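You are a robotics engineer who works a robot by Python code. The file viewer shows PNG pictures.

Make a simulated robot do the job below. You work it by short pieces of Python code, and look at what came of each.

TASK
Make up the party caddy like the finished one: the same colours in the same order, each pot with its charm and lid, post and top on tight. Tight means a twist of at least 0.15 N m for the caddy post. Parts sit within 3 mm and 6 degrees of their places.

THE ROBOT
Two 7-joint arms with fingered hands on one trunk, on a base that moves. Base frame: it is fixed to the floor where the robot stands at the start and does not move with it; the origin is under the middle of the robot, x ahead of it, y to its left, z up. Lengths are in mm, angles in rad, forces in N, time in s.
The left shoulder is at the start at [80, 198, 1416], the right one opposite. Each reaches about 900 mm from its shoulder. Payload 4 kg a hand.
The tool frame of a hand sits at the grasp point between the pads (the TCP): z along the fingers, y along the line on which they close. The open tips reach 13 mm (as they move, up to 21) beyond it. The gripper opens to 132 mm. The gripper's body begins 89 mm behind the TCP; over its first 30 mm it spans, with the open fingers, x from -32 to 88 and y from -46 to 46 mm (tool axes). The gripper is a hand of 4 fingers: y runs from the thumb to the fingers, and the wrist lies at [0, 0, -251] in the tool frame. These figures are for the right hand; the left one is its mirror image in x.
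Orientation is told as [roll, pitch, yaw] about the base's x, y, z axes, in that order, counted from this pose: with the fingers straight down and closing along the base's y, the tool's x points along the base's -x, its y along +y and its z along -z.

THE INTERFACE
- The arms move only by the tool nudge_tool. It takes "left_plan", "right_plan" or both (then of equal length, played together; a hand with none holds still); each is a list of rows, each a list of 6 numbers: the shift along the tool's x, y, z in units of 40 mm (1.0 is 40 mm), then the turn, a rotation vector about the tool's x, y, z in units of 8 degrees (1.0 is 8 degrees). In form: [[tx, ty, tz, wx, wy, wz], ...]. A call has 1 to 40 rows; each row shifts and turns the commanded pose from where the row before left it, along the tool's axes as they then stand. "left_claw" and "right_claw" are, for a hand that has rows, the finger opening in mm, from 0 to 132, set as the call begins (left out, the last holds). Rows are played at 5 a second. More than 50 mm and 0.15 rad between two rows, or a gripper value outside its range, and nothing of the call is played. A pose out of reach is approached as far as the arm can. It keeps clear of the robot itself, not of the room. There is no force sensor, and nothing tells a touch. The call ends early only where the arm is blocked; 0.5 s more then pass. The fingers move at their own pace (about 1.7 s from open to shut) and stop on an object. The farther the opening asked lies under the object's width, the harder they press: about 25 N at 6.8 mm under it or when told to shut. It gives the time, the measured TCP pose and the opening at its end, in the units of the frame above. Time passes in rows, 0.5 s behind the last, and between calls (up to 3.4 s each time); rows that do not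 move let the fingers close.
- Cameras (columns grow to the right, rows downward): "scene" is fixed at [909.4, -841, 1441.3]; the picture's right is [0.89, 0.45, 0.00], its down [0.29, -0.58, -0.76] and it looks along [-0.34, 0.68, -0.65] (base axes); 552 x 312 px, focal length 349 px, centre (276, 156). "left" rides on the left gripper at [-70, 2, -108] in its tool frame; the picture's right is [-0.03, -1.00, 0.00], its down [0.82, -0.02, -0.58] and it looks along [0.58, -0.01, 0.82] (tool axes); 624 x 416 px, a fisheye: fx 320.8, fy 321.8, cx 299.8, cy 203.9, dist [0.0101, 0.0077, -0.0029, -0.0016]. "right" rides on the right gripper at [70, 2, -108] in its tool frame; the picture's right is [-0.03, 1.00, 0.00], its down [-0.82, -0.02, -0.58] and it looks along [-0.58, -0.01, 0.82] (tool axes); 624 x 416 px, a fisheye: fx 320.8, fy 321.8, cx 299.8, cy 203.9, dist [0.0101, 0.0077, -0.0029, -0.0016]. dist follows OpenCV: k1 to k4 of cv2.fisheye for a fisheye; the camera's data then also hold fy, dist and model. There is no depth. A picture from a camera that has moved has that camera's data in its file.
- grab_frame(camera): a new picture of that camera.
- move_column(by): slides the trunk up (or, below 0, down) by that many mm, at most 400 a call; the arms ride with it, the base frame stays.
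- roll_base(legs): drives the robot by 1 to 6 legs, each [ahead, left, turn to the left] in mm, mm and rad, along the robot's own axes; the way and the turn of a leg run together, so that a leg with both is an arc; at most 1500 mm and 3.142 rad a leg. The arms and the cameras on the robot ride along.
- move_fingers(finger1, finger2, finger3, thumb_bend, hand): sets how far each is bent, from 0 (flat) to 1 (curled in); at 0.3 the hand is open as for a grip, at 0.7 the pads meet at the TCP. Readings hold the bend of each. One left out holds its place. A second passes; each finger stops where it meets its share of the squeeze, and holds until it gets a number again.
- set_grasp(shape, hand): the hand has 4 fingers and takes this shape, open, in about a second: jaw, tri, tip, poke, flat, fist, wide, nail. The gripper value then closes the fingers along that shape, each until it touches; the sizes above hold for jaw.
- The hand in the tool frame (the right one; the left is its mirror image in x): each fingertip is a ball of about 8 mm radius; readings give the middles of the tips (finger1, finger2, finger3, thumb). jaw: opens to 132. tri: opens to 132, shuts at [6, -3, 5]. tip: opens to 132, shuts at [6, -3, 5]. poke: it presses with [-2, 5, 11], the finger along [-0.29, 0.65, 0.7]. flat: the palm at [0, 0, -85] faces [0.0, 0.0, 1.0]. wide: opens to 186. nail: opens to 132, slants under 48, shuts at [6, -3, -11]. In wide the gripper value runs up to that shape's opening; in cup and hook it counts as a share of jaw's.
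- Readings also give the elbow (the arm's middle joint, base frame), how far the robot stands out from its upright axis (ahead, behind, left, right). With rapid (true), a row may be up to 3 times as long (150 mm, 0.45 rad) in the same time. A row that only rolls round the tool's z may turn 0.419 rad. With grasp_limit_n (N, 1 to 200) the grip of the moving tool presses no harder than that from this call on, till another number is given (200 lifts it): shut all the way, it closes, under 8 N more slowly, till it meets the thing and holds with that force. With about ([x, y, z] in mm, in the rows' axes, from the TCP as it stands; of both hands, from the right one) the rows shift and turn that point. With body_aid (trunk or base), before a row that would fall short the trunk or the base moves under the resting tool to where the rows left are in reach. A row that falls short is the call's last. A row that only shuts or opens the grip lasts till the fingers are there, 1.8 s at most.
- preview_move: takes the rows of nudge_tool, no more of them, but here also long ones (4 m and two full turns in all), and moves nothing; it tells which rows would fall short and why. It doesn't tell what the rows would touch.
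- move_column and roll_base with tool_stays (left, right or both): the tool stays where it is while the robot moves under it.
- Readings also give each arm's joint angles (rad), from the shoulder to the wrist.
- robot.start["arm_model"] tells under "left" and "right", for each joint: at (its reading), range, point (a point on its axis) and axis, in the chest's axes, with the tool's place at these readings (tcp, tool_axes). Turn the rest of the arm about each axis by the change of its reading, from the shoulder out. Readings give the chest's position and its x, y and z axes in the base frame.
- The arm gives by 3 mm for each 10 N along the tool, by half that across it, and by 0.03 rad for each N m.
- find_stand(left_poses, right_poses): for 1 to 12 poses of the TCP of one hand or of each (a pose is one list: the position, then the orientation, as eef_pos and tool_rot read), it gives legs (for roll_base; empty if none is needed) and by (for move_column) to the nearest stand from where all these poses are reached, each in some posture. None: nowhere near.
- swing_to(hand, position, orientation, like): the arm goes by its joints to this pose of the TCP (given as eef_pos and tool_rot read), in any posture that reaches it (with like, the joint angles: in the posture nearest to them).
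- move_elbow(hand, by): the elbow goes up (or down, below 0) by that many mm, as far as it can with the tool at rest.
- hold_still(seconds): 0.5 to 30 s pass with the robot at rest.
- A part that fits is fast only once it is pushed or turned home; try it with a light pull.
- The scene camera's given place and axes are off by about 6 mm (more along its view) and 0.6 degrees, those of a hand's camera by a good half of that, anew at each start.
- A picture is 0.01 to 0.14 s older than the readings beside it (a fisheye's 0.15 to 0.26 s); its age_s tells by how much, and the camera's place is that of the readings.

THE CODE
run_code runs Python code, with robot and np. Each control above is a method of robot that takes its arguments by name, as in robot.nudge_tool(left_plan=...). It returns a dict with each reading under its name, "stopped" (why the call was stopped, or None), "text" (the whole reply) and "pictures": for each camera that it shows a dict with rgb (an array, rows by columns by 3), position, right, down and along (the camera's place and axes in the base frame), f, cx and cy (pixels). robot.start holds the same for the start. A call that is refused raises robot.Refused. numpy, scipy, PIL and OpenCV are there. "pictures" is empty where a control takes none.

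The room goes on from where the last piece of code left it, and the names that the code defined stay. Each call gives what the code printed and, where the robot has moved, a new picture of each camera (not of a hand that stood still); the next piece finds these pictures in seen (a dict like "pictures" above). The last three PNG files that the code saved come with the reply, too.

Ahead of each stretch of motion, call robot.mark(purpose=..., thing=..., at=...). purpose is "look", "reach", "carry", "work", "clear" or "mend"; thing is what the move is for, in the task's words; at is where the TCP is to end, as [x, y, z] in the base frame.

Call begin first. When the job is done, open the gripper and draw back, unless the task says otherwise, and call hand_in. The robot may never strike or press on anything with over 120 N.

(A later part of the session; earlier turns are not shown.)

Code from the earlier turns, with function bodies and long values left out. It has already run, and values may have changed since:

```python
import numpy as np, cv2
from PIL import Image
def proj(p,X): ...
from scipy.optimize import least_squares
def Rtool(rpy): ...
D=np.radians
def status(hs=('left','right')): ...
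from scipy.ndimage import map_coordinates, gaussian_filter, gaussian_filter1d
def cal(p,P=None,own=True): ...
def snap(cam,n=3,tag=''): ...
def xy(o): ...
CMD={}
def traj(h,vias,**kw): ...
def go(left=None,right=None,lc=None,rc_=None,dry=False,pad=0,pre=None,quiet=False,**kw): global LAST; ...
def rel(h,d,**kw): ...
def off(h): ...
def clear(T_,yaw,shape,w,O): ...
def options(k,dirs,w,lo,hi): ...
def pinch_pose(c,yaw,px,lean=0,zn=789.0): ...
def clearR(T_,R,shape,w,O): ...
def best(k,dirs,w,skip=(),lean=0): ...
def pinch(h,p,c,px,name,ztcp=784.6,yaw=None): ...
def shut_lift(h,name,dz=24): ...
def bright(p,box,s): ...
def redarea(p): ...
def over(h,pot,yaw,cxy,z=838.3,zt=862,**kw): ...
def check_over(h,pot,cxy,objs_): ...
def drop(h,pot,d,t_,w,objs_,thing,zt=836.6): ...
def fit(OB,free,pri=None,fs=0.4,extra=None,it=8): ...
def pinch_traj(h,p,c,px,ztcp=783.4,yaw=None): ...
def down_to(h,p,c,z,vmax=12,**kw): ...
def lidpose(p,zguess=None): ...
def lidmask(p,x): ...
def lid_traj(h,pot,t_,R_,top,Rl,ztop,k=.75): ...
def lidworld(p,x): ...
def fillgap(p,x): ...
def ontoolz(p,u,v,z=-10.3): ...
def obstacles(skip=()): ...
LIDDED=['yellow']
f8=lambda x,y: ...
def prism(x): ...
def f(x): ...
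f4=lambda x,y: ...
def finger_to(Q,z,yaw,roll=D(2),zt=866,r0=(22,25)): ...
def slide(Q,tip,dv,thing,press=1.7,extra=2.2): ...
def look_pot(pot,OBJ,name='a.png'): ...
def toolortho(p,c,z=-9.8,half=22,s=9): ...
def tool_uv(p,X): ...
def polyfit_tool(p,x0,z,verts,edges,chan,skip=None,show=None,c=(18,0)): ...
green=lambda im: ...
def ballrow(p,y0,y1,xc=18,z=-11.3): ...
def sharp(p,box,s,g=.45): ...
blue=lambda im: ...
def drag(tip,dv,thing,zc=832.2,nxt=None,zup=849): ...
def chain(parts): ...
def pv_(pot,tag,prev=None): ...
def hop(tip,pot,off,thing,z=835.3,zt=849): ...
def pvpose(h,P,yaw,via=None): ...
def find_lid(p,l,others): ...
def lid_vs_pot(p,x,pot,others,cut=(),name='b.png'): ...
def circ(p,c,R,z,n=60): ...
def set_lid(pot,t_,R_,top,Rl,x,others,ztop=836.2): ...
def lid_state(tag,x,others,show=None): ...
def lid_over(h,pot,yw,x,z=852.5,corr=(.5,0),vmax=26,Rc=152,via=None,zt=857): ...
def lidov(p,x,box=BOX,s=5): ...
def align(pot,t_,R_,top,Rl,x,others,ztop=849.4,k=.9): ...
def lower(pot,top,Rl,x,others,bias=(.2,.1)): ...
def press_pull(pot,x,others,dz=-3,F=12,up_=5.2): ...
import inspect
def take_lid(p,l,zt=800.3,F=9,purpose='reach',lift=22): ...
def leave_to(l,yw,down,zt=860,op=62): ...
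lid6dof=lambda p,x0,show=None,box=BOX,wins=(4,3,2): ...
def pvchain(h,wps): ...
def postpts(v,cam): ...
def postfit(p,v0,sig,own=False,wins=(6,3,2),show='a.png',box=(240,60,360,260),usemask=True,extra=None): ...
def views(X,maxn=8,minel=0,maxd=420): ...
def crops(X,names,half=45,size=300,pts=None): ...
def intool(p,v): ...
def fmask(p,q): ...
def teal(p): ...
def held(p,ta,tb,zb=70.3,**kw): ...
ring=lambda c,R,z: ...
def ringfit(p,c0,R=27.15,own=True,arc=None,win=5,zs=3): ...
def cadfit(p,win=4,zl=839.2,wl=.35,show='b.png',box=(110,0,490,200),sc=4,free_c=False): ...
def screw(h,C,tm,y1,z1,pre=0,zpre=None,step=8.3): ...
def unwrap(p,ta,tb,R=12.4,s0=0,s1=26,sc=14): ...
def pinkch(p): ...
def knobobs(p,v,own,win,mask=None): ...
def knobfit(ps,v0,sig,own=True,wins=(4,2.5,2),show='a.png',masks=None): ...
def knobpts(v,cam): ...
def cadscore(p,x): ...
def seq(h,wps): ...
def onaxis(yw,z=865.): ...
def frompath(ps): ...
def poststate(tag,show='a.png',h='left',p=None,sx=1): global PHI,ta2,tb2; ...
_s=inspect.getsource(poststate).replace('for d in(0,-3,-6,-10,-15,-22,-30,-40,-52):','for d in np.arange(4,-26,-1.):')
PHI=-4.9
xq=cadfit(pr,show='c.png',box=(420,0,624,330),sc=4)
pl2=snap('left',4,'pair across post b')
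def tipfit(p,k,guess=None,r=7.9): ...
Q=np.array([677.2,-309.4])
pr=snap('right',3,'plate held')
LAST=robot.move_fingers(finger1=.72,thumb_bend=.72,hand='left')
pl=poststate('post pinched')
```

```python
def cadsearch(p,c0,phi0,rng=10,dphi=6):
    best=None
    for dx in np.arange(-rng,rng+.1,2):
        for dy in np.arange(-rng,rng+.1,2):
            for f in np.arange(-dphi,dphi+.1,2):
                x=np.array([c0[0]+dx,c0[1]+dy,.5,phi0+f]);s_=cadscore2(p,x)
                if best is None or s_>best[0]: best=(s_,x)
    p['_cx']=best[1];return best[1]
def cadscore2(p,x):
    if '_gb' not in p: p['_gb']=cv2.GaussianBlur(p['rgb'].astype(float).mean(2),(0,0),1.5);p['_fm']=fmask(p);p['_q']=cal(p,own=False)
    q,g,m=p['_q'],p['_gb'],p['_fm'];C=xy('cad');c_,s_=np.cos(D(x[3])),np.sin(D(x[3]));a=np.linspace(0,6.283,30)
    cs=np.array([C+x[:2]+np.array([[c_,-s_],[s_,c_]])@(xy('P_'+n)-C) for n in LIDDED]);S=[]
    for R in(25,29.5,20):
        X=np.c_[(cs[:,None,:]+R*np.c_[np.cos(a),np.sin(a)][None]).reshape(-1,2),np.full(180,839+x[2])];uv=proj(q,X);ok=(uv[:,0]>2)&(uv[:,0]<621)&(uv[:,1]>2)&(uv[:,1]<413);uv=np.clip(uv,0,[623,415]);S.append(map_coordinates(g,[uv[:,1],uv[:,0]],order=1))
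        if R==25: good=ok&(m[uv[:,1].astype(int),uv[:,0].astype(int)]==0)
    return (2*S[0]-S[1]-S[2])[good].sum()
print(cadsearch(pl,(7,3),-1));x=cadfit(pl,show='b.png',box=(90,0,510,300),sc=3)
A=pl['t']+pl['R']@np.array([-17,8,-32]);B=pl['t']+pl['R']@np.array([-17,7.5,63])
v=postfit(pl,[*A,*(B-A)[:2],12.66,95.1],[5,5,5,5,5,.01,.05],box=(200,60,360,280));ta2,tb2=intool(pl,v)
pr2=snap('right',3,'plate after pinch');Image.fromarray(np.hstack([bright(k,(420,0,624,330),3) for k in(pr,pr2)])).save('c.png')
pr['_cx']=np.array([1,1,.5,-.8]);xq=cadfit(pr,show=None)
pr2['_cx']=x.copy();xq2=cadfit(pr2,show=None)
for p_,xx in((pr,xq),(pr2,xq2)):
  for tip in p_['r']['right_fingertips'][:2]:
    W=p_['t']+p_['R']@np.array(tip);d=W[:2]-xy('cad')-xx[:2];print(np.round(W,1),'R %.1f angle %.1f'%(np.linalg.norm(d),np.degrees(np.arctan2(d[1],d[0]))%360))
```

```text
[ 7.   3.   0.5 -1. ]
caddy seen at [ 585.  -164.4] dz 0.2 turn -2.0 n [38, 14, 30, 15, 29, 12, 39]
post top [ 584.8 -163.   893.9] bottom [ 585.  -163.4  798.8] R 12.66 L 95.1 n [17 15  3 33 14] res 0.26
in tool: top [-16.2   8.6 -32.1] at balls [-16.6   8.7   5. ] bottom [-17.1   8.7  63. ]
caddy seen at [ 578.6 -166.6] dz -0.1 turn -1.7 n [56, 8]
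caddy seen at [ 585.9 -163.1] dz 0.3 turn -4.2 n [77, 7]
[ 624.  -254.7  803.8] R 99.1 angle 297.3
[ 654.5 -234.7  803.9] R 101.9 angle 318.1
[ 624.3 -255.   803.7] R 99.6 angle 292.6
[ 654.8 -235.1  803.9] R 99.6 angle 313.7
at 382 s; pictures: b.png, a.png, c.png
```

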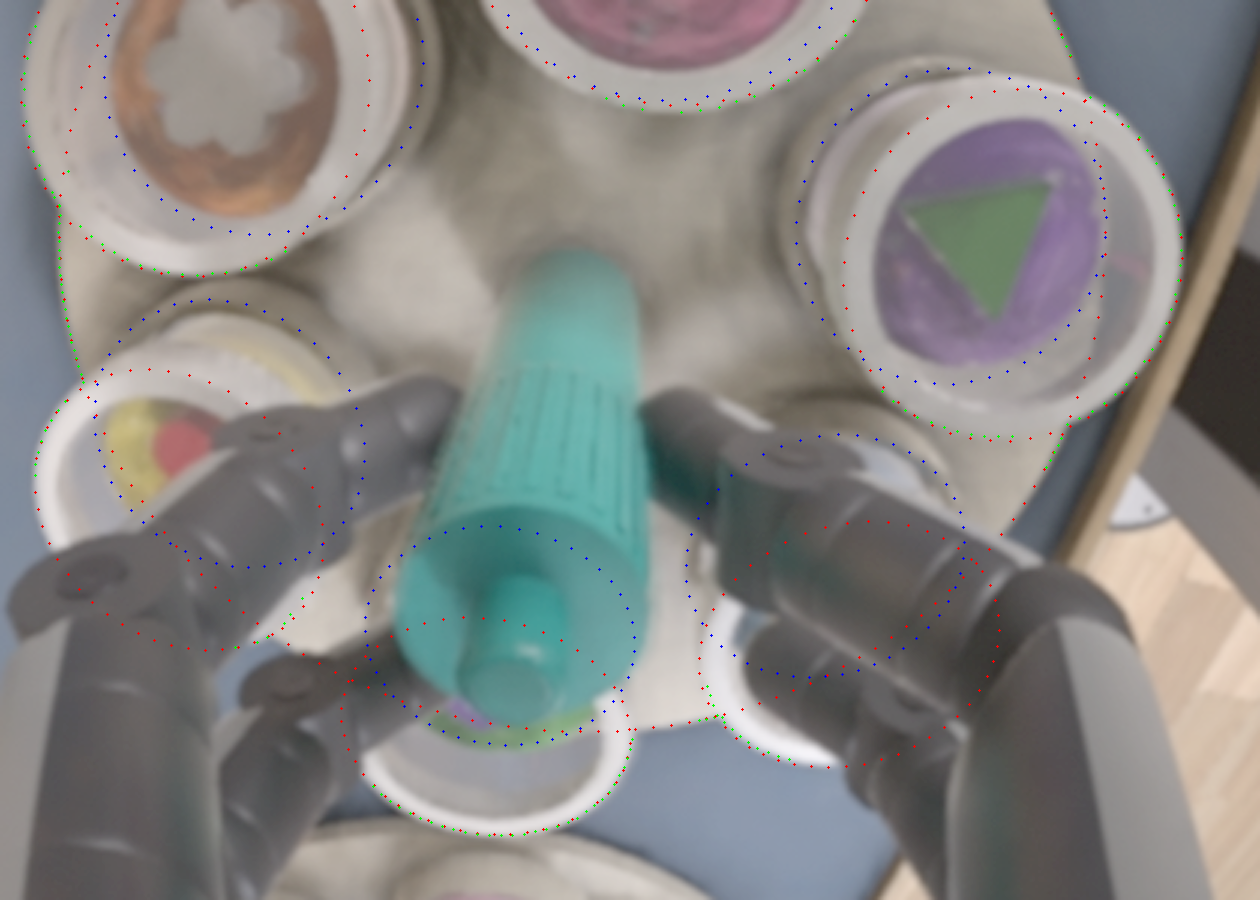

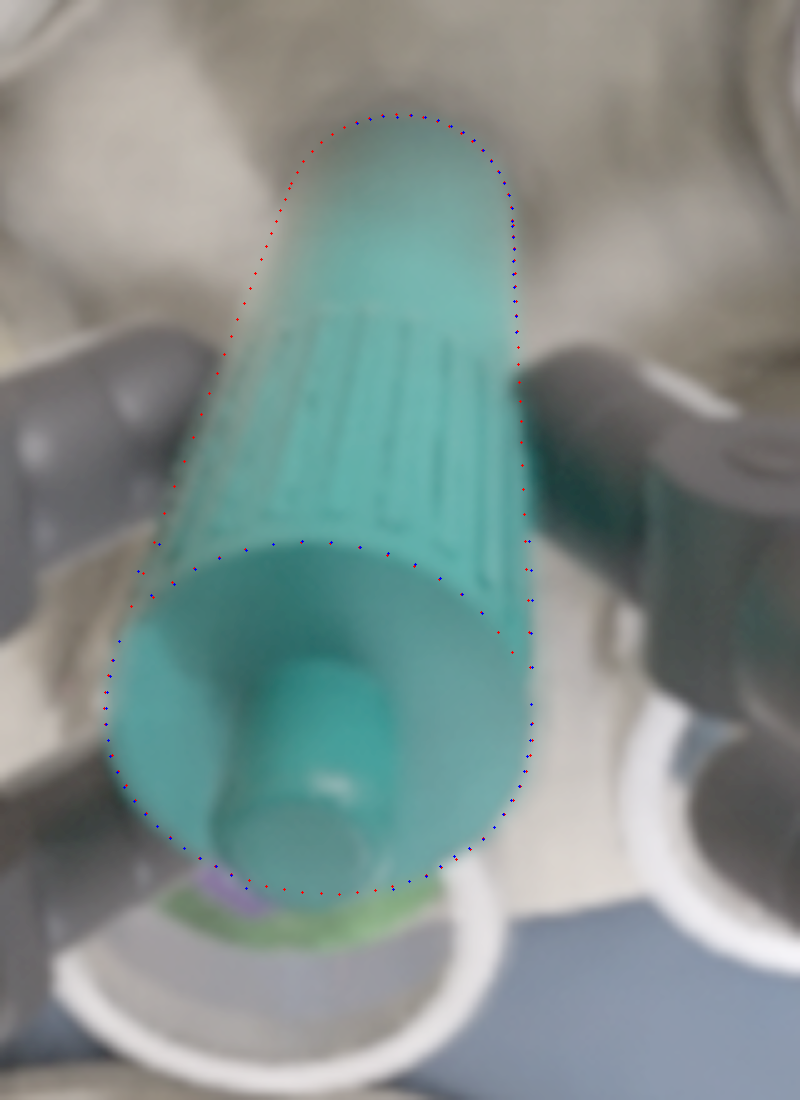

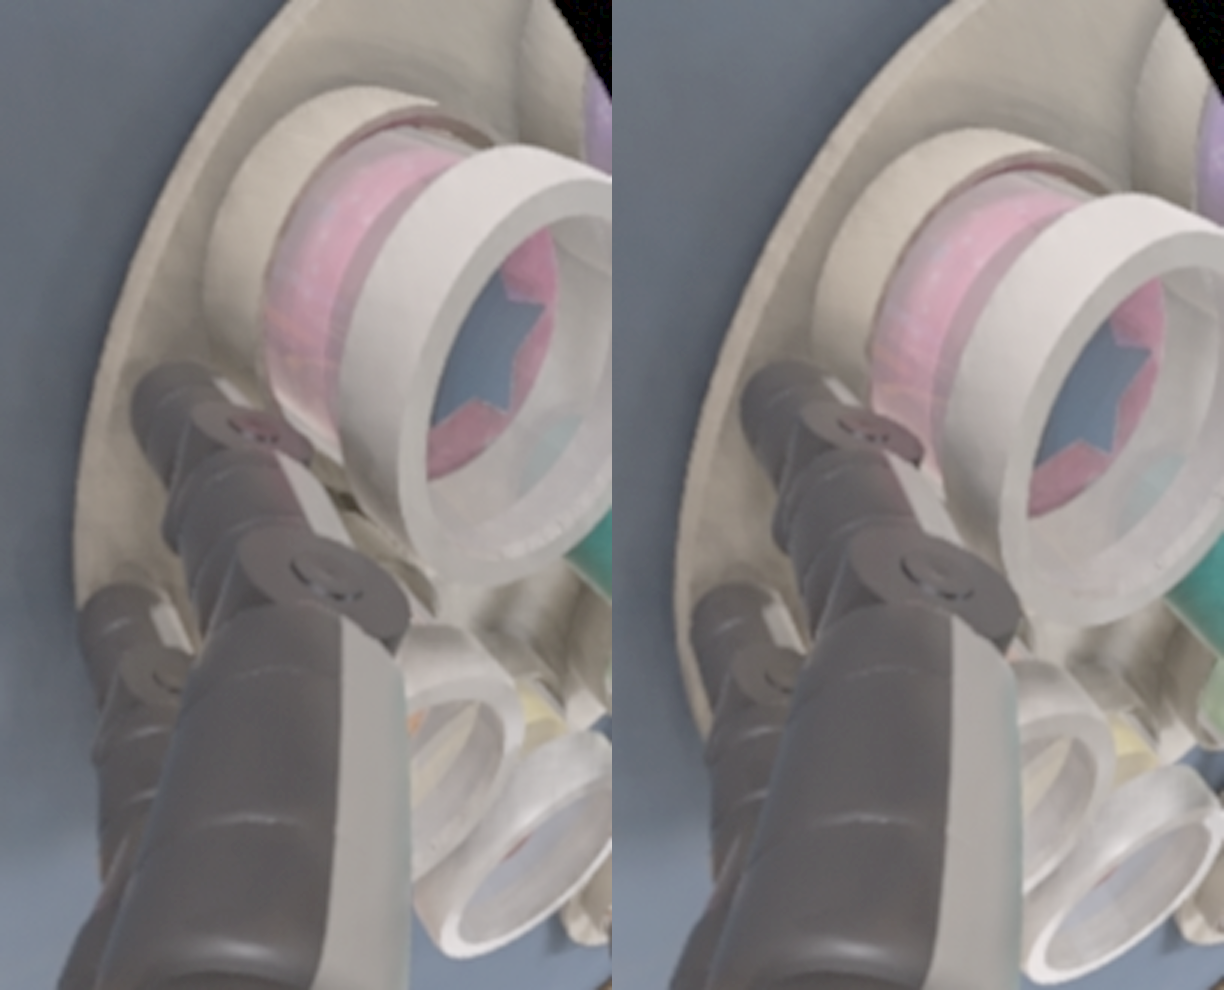

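```python
CX=np.array([7.6,3.8,.3,-2.]);CB=np.array([585.3,-163.9]);tp=np.array([-17.4,8.6,5.])
def poststate(tag,show='a.png',h='left',p=None,rng=4):
    global ta2,tb2,CX
    p=snap(h,4,tag) if p is None else p
    cadsearch(p,CX[:2],CX[3]-2,rng,8);x=cadfit(p,show='b.png',box=(70,0,530,300),sc=3);CX=x.copy();p['_cx']=x;Cc=xy('cad')+x[:2];zp=796+x[2]
    A=p['t']+p['R']@ta2;B=p['t']+p['R']@tb2
    v=postfit(p,[*A,*(B-A)[:2],12.66,95.1],[5,5,5,5,5,.01,.05],box=(200,60,360,280),show=show);ta2,tb2=intool(p,v);p['_post']=(ta2,tb2)
    cam=cal(p,own=False)['position'];T_=v[:3];dvec=T_-cam;u=dvec[:2]/np.linalg.norm(dvec[:2]);k=((Cc-cam[:2])@u)/(dvec[:2]@u)
    print('tcp',np.round(p['t'],1),'cmd',np.round(CMD[h][0],1),'foot: by size %.1f, by axis %.1f'%(T_[2]-95.1-zp,cam[2]+k*dvec[2]-95.1-zp),p['r'][h+'_fingertips'])
    try: print('tips seen',[tipfit(p,k) for k in (0,3)])
    except Exception as e: print(e)
    return p
pl=poststate('',p=pl);plA=pl
def turn(C,tm,y1,dz,step=8.2):
    P0,e0=CMD['left'];c0=(P0+Rtool(e0)@tm)[:2];tot=abs(np.degrees(y1-e0[2]));n=int(np.ceil(tot/step+1));w=np.r_[.5,np.ones(n-2),.5];w=np.cumsum(w)/w.sum();ps=[(P0,e0)]
    for i,u in enumerate(w):
        e=np.array([0,0,e0[2]+(y1-e0[2])*u]);c=c0+(C-c0)*min(1,(i+1)/3);ps.append((np.r_[c-(Rtool(e)@tm)[:2],P0[2]+dz*u],e))
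    return frompath(ps)
robot.mark(purpose='work',thing='post',at=[float(v_) for v_ in np.r_[CB-(Rtool([0,0,D(221)])@tp)[:2],862]])
go(right=rel('right',[0,0,-3],vmax=3,acc=3)+('early',),left=turn(CB,tp,D(220.5),-2.5),pre={'left':1},pad=1)
pl=poststate('pinch turn 1')
Image.fromarray(np.vstack([unwrap(q_,*q_['_post'],s1=34) for q_ in(plA,pl)])).save('c.png')
```

```text
caddy seen at [ 585.  -164.4] dz 0.2 turn -1.9 n [38, 13, 30, 16, 29, 12, 39]
post top [ 584.8 -163.   893.9] bottom [ 585.  -163.4  798.8] R 12.66 L 95.1 n [17 15  3 33 14] res 0.26
in tool: top [-16.2   8.6 -32.1] at balls [-16.6   8.7   5. ] bottom [-17.1   8.7  63. ]
tcp [ 571.5 -150.1  861.9] cmd [ 572.7 -150.1  864.5] foot: by size 2.6, by axis 4.6 [[-17.7, 25.9, 8.6], [17.4, 27.9, 4.8], [18.0, -28.0, 5.9], [-18.5, -9.6, 5.2]]
tips seen [(array([-17.89,  27.08]), 24), (array([-17.75,  -9.7 ]), 23)]
11 rows; err {'left': [0.8, 2.0, -2.6], 'right': [0.7, 0.1, 2.2]}
left [593.7, -144.1, 859.4] [0.002, 0.006, -2.433] w 19.8 tips [[-18.0, 29.8, 9.0], [17.4, 27.9, 4.8], [18.0, -28.0, 5.9], [-18.3, -3.2, 1.6]] q [-0.55, -0.279, 1.103, 1.129, 2.119, 2.541, 1.688]
right [677.9, -309.3, 807.2] [0.01, 0.002, 0.551] w 131.4 tips [[17.5, 72.6, 6.2], [-18.0, 74.7, 5.0], [-17.5, -74.1, 5.1], [17.4, -75.1, 5.3]] q [-0.028, -0.314, 1.201, 0.857, 2.388, 2.178, 0.408]
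t 384.4 chest z 1280.5 stopped None
caddy seen at [ 588.3 -165. ] dz -0.3 turn -3.3 n [22, 31, 33, 6, 42, 13]
post top [ 586.1 -161.5  892. ] bottom [ 589.5 -164.9  797. ] R 12.66 L 95.1 n [24  5  6  5  5] res 0.29
in tool: top [-16.1   8.3 -31.8] at balls [-16.2  10.    5. ] bottom [-16.3  12.8  63.1]
tcp [ 593.1 -144.7  860.2] cmd [ 592.9 -146.1  862. ] foot: by size 1.2, by axis 1.2 [[-18.0, 29.8, 9.0], [17.4, 27.9, 4.8], [18.0, -28.0, 5.9], [-18.3, -3.2, 1.6]]
tips seen [(array([-17.61,  30.44]), 27), (array([-18.55,  -4.77]), 28)]
at 384 s; pictures: scene, left, b.png, a.png, c.png
```

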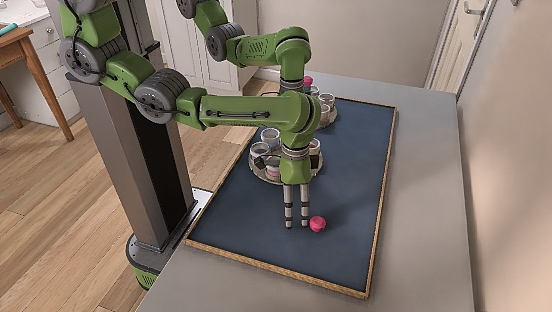

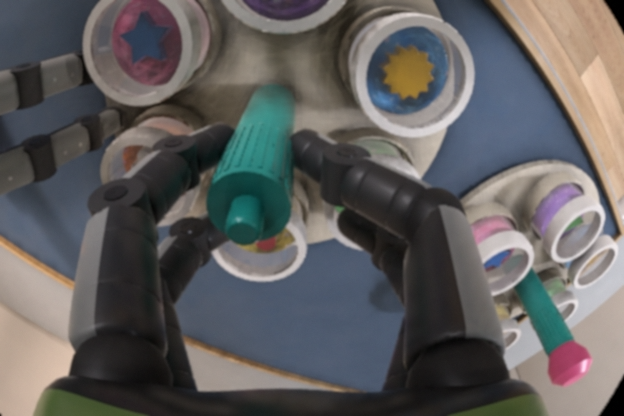

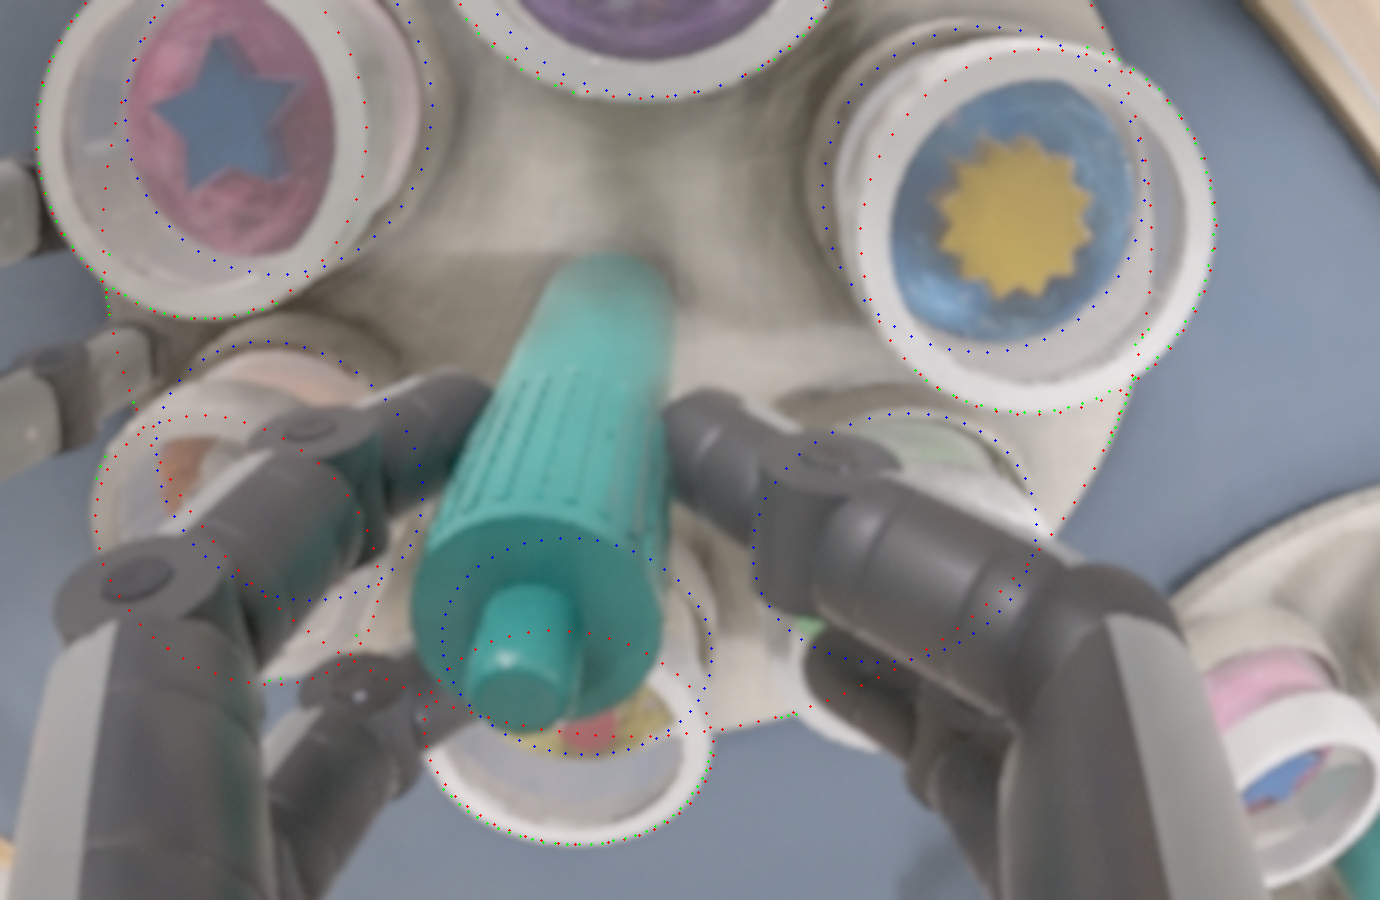

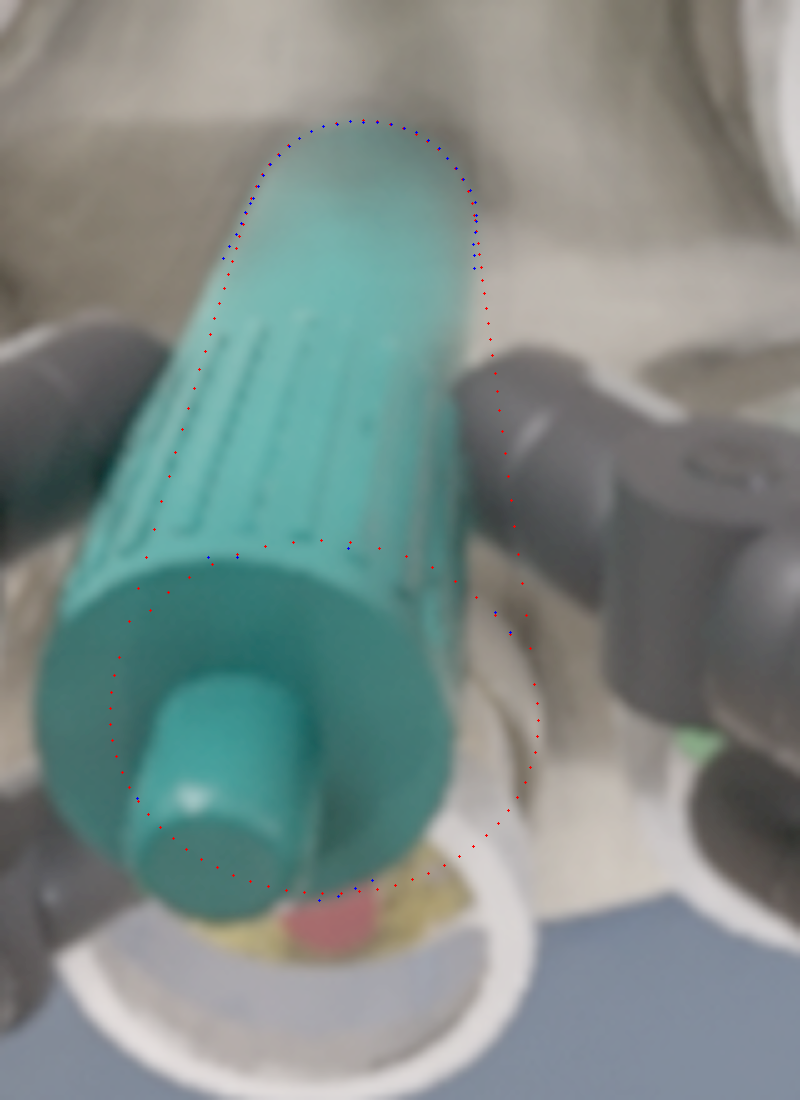

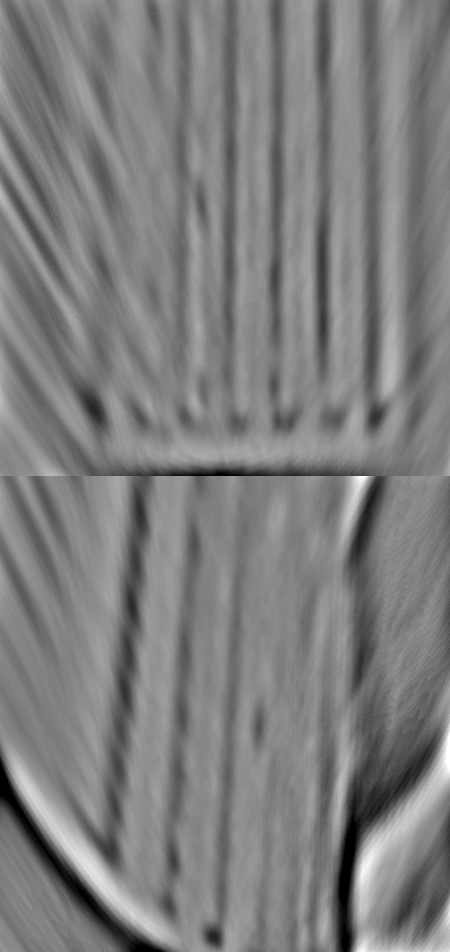

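```python
ta2=np.array([-16.2,13.2,-33]);tb2=np.array([-16.8,13,62])
pl=poststate('',p=pl);print(LAST['left_bend'])
Image.fromarray(np.vstack([unwrap(q_,*q_['_post'],s1=34) for q_ in(plA,pl)])).save('c.png')
```

```text
caddy seen at [ 588.3 -164.9] dz -0.4 turn -3.2 n [23, 31, 33, 42, 13]
post top [ 589.7 -164.9  893. ] bottom [ 589.2 -164.8  797.9] R 12.66 L 95.1 n [24 14 16 34 14] res 0.19
in tool: top [-15.6  13.2 -32.9] at balls [-15.9  12.9   5. ] bottom [-16.5  12.5  62.2]
tcp [ 593.1 -144.7  860.2] cmd [ 592.9 -146.1  862. ] foot: by size 2.3, by axis 4.0 [[-18.0, 29.8, 9.0], [17.4, 27.9, 4.8], [18.0, -28.0, 5.9], [-18.3, -3.2, 1.6]]
tips seen [(array([-17.61,  30.44]), 27), (array([-18.55,  -4.77]), 28)]
[0.56, 0.58, 0.58, 0.7]
at 384 s; pictures: b.png, a.png, c.png
```

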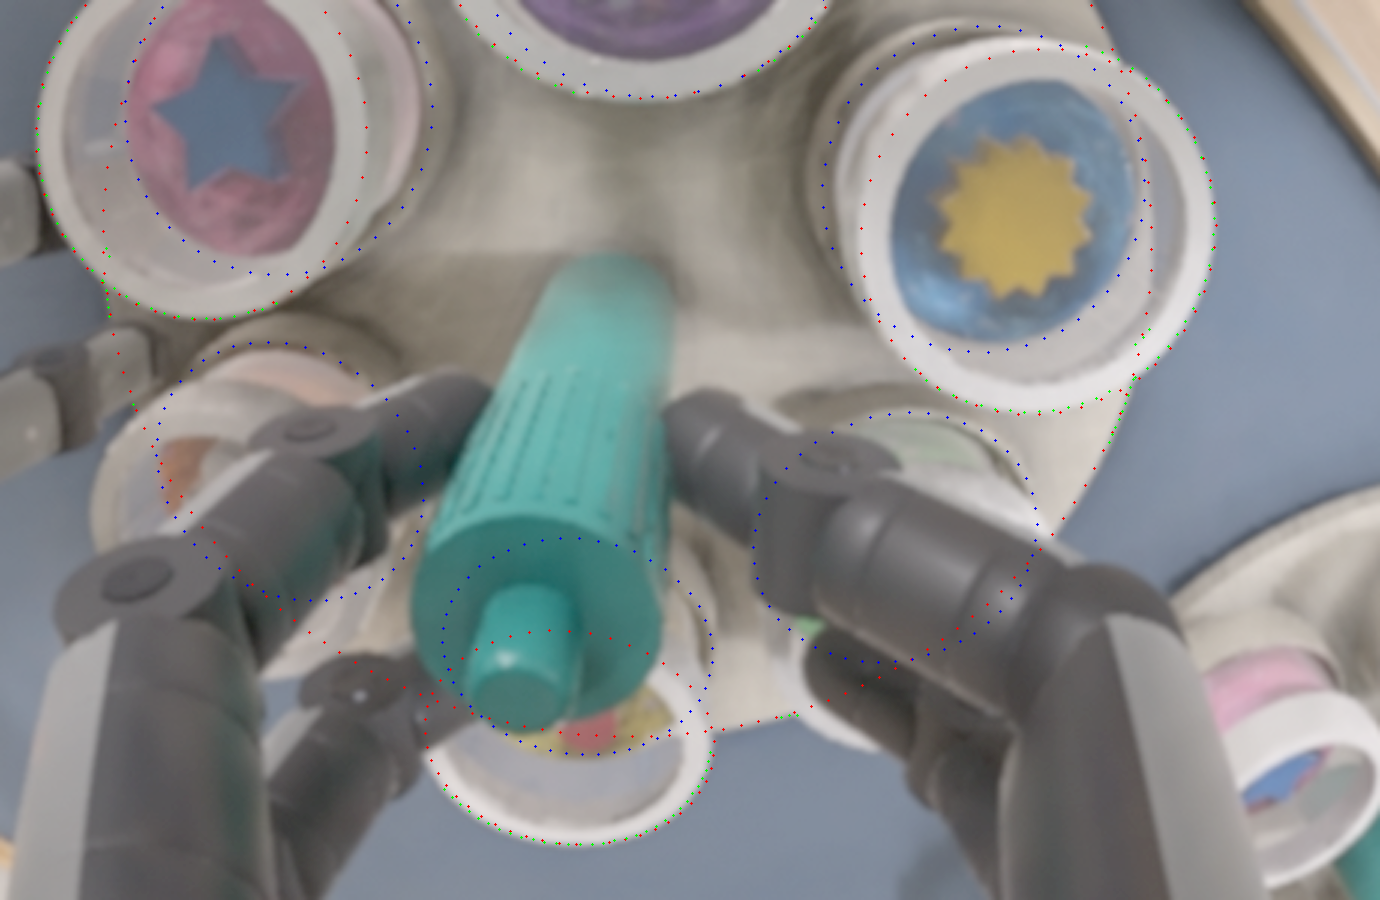

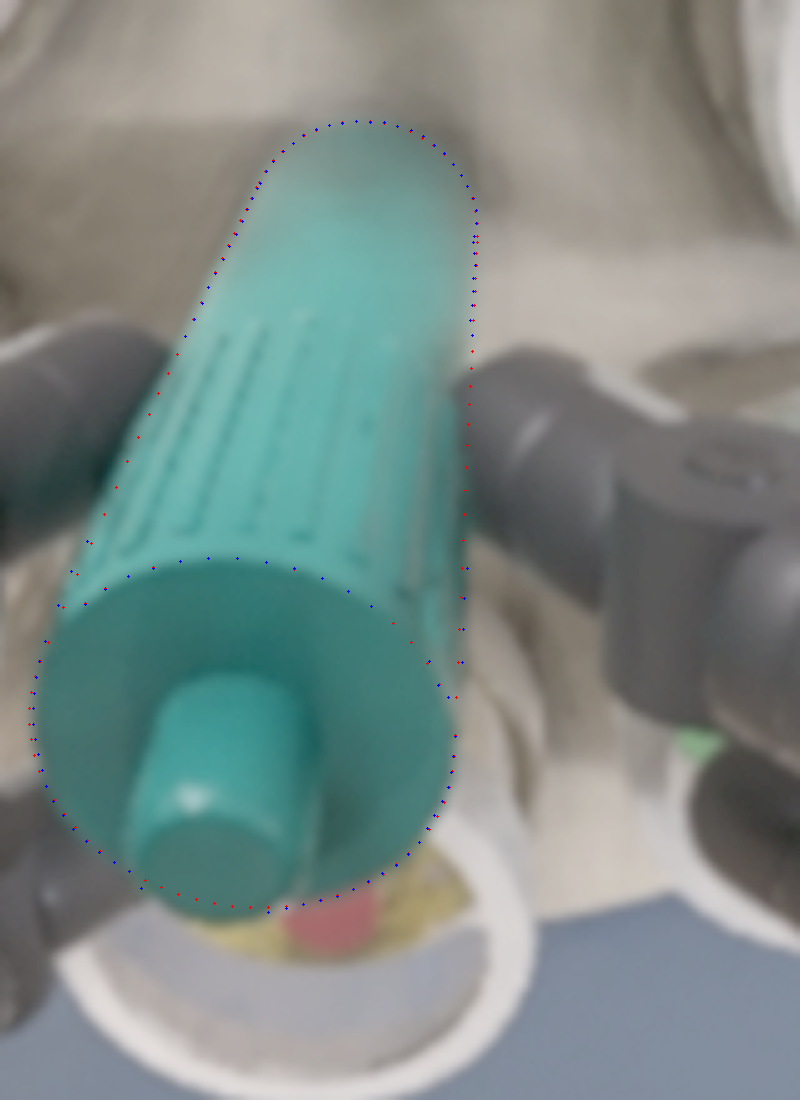

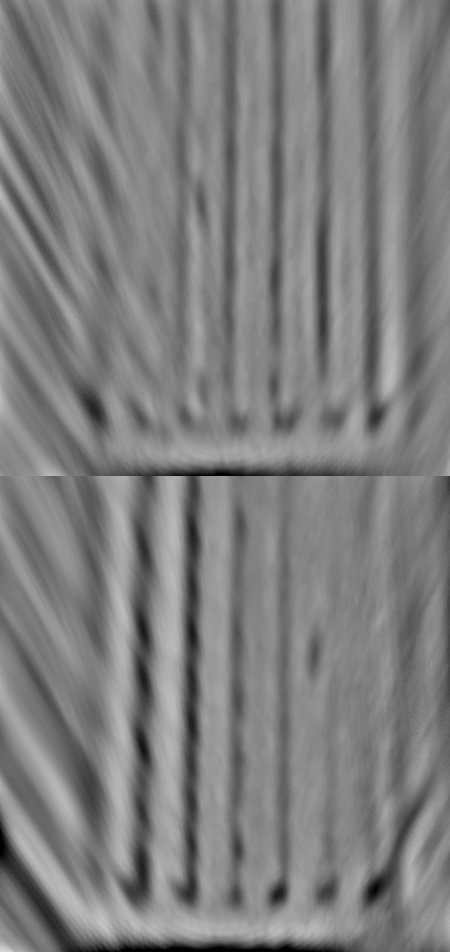

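```python
CB=np.array([588.7,-164.5]);tp=np.array([-16.7,12.8,5.])
def ribs(p):
    im=unwrap(p,*p['_post'],s0=1.6,s1=5.4,sc=10).astype(float).mean(0)[120:390];an=np.linspace(-75,75,450)[120:390]
    c=((im-im.mean())*np.hanning(len(im))*np.exp(2j*np.pi*an/15.7)).sum();return round(float(np.degrees(np.angle(-c))/360*15.7),1),round(abs(c))
def step(y1,dz,tag):
    global pl
    robot.mark(purpose='work',thing='post',at=[float(v_) for v_ in np.r_[CB-(Rtool([0,0,D(y1)])@tp)[:2],CMD['left'][0][2]+dz]])
    go(left=turn(CB,tp,D(y1),dz),pad=1);old=pl;pl=poststate(tag);print('ribs',ribs(old),ribs(pl),LAST['right_eef_pos'],LAST['right_fingertips'][:2])
    Image.fromarray(np.vstack([unwrap(q_,*q_['_post'],s1=20) for q_ in(old,pl)])).save('c.png')
print(ribs(plA))
step(123,-2.0,'pinch turn 2')
```

```text
(3.8, 670)
13 rows; err {'left': [1.9, 1.0, 0.1]}
left [610.4, -170.5, 860.1] [0.004, -0.001, 2.147] w 20.2 tips [[-18.0, 31.8, 8.5], [17.4, 27.9, 4.8], [18.0, -28.0, 5.9], [-18.7, -2.7, 0.5]] q [-0.586, -0.253, 1.3, 0.792, 2.283, 2.328, 0.18]
t 387.6 chest z 1280.5 stopped None
caddy seen at [ 588.2 -163.9] dz 0.8 turn -3.1 n [44, 19, 31, 21, 27, 17, 20]
post top [ 588.7 -165.3  893.5] bottom [ 588.1 -164.9  798.4] R 12.66 L 95.1 n [24 14 16 33 13] res 0.28
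in tool: top [-16.1  14.9 -33.9] at balls [-16.3  14.8   5. ] bottom [-16.7  14.8  61.2]
tcp [ 609.8 -170.7  859.5] cmd [ 608.5 -171.5  860. ] foot: by size 1.6, by axis 3.4 [[-18.0, 31.8, 8.5], [17.4, 27.9, 4.8], [18.0, -28.0, 5.9], [-18.7, -2.7, 0.5]]
tips seen [(array([-18.35,  32.28]), 26), (array([-18.67,  -2.78]), 24)]
ribs (2.8, 1503) (4.3, 1001) [677.9, -309.7, 806.8] [[18.8, 73.8, 5.4], [-18.3, 73.2, 5.2]]
at 388 s; pictures: scene, left, b.png, a.png, c.png
```

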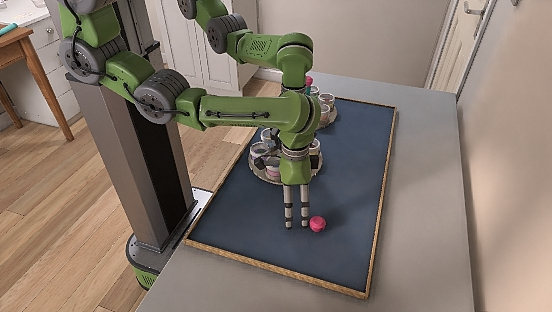

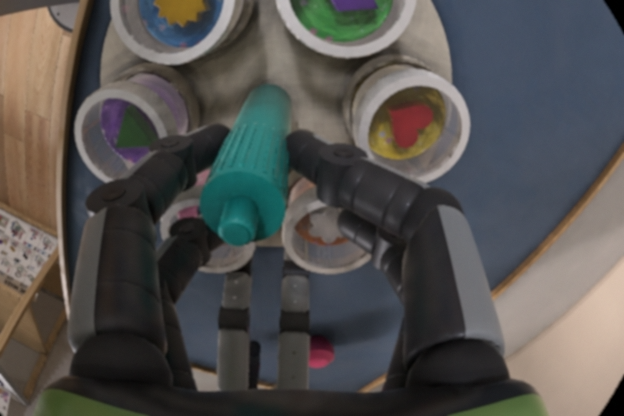

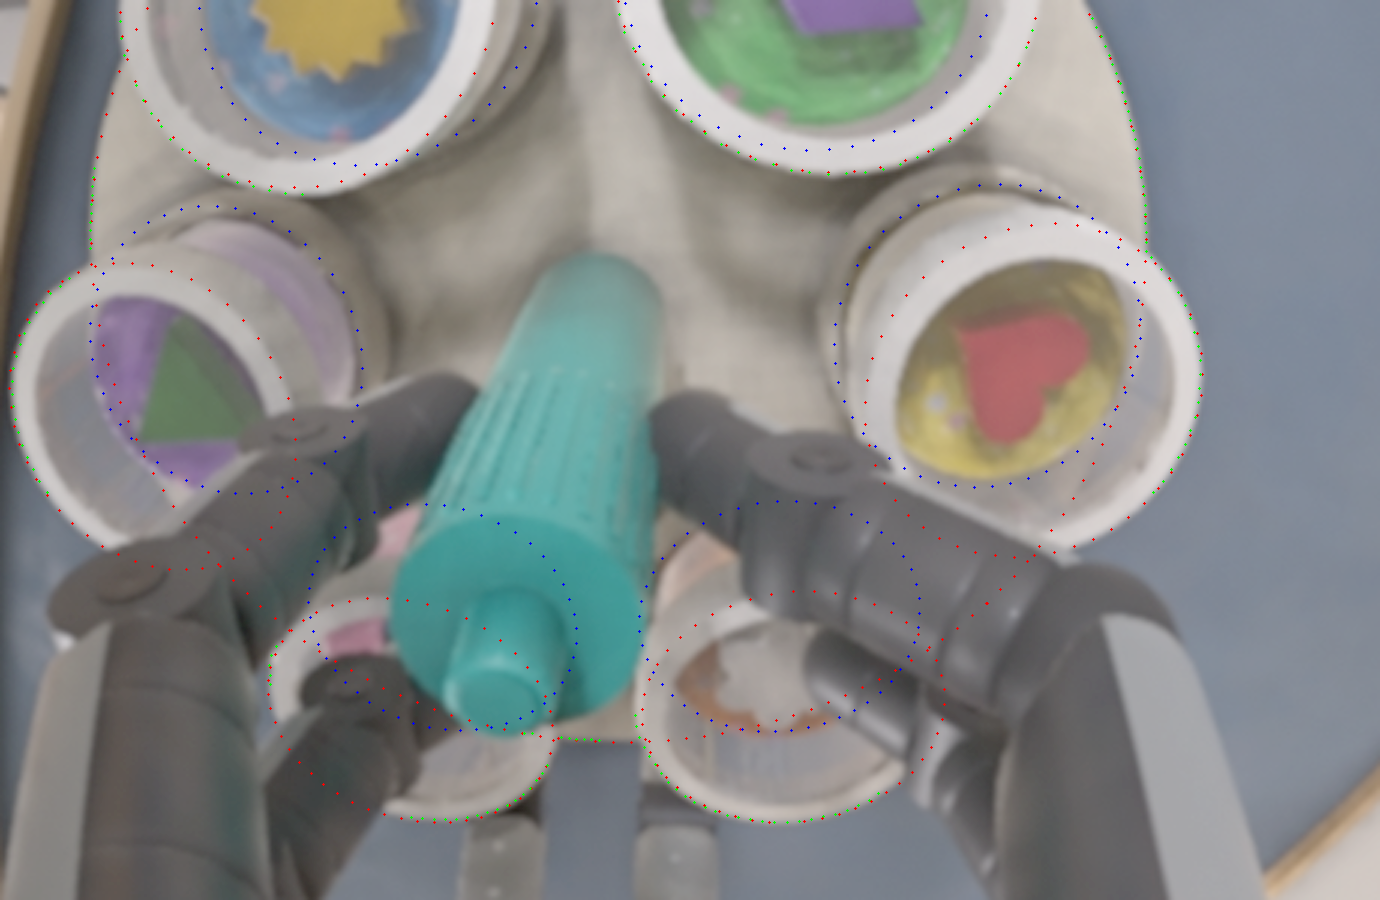

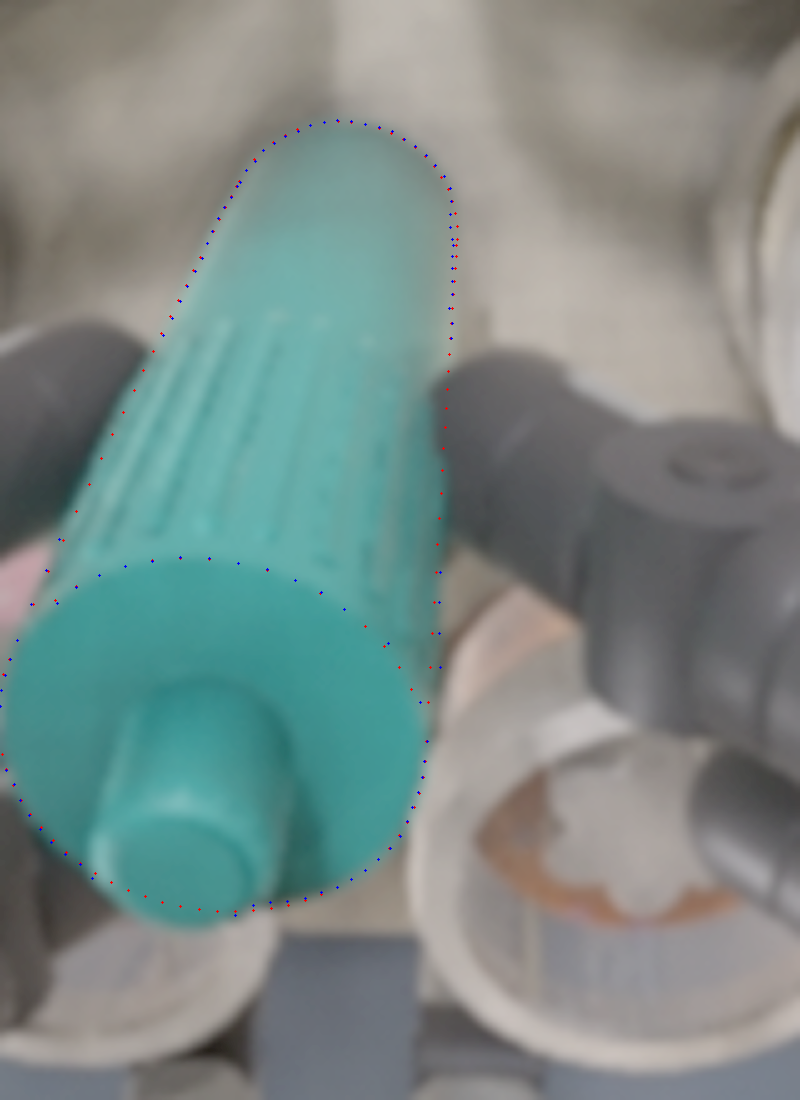

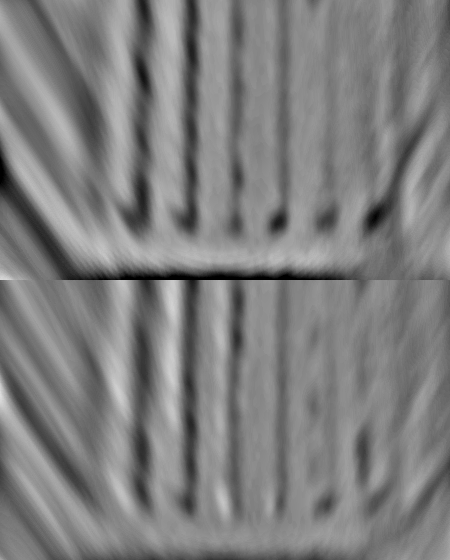

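```python
CB=np.array([588.2,-164.2]);tp=np.array([-17.0,14.9,5.])
step(40.5,-1.2,'pinch turn 3')
```

```text
12 rows; err {'left': [1.3, -0.9, -0.9]}
left [586.2, -187.5, 857.9] [0.008, -0.003, 0.709] w 20.3 tips [[-17.5, 33.2, 9.3], [17.4, 27.9, 4.8], [18.0, -28.0, 5.9], [-19.1, -1.0, -0.3]] q [-0.651, -0.356, 1.477, 0.674, 2.321, 2.26, -1.15]
t 390.3 chest z 1275.6 stopped None
caddy seen at [ 587.7 -164.9] dz 0.2 turn -5.1 n [31, 23, 32, 16, 45, 12, 29]
post top [ 586.5 -165.2  893. ] bottom [ 586.8 -164.7  797.9] R 12.66 L 95.1 n [21 14 15 32 13] res 0.32
in tool: top [-16.   16.9 -34.6] at balls [-16.1  16.6   5. ] bottom [-16.2  16.2  60.5]
tcp [ 585.2 -188.1  858.1] cmd [ 584.9 -186.6  858.8] foot: by size 1.7, by axis 3.3 [[-17.5, 33.2, 9.3], [17.4, 27.9, 4.8], [18.0, -28.0, 5.9], [-19.1, -1.0, -0.3]]
tips seen [(array([-18.44,  34.94]), 28), (array([-18.71,  -1.12]), 28)]
ribs (4.3, 1001) (0.8, 1376) [677.9, -309.9, 806.8] [[18.8, 73.8, 5.4], [-18.3, 73.6, 4.8]]
at 390 s; pictures: scene, left, b.png, a.png, c.png
```

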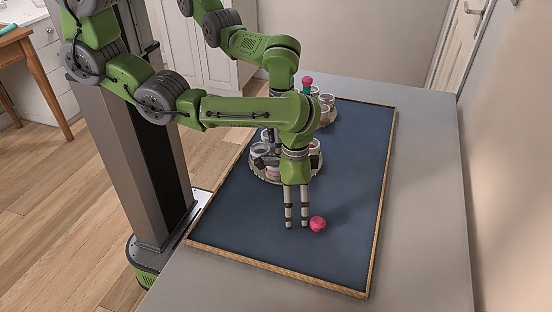

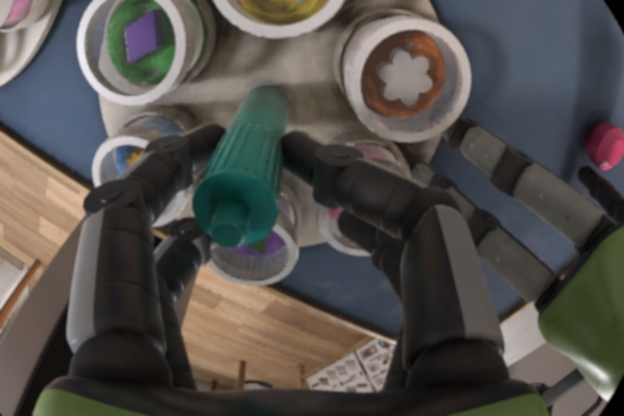

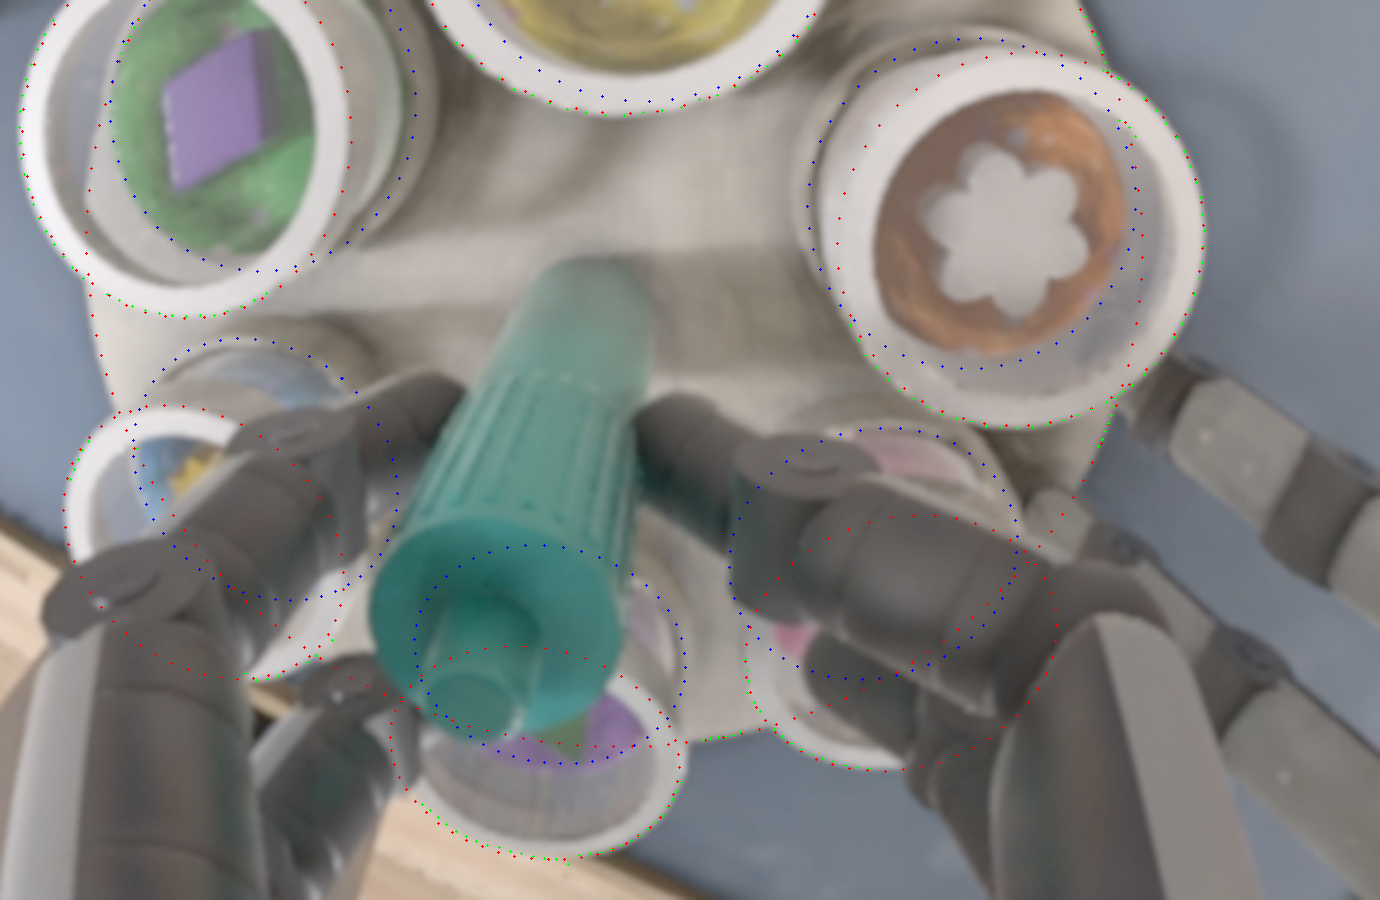

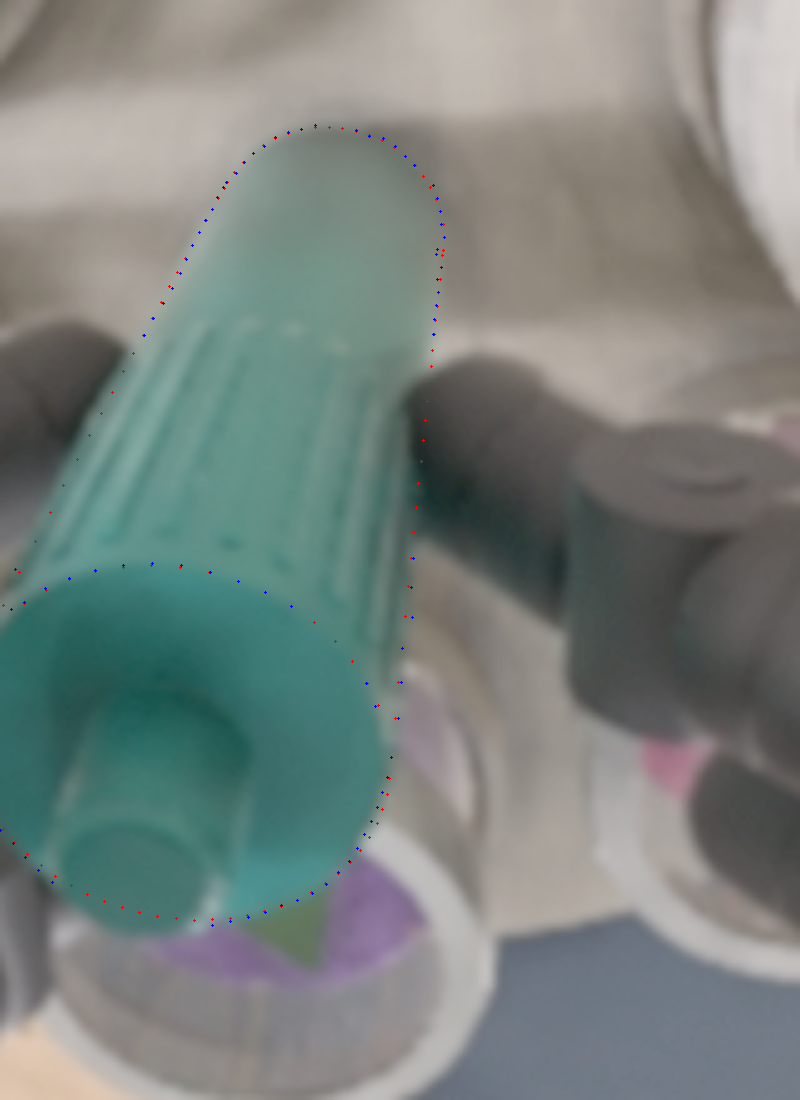

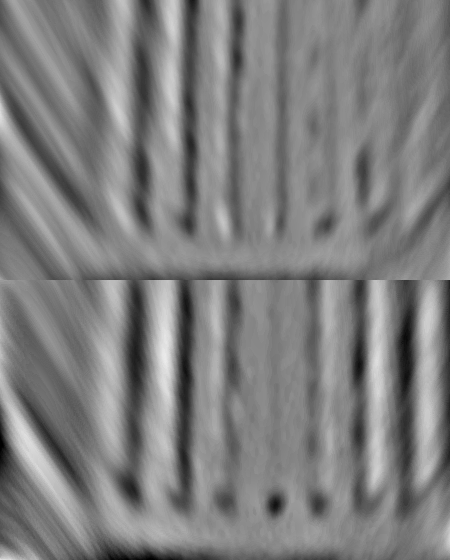

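```python
CB=np.array([587.3,-164.3]);tp=np.array([-16.9,16.7,5.])
step(-42,-1.2,'pinch turn 4')
```

```text
12 rows; err {'left': [0.8, -0.3, -0.7]}
left [564.4, -165.7, 856.9] [0.011, -0.002, -0.727] w 20.7 tips [[-17.4, 34.7, 8.7], [17.4, 27.9, 4.8], [18.0, -28.0, 5.9], [-19.5, 0.5, 0.7]] q [-0.635, -0.574, 1.688, 0.634, 2.375, 2.164, -2.541]
t 393.0 chest z 1273.3 stopped None
caddy seen at [ 588.6 -164.7] dz 0.1 turn -5.7 n [34, 31, 23, 16, 39, 16]
post top [ 587.1 -162.8  892.3] bottom [ 587.9 -163.6  797.2] R 12.66 L 95.1 n [15 13  9 32 15] res 0.18
in tool: top [-15.5  18.2 -34.8] at balls [-15.8  17.7   5. ] bottom [-16.3  17.   60.3]
tcp [ 563.8 -165.9  857.2] cmd [ 563.6 -165.4  857.6] foot: by size 1.1, by axis 4.2 [[-17.4, 34.7, 8.7], [17.4, 27.9, 4.8], [18.0, -28.0, 5.9], [-19.5, 0.5, 0.7]]
tips seen [(array([-18.81,  36.05]), 28), (array([-17.86,   0.15]), 30)]
ribs (0.8, 1376) (-3.0, 866) [677.7, -309.6, 806.9] [[18.8, 73.8, 5.4], [-17.8, 73.9, 4.4]]
at 393 s; pictures: scene, left, b.png, a.png, c.png
```

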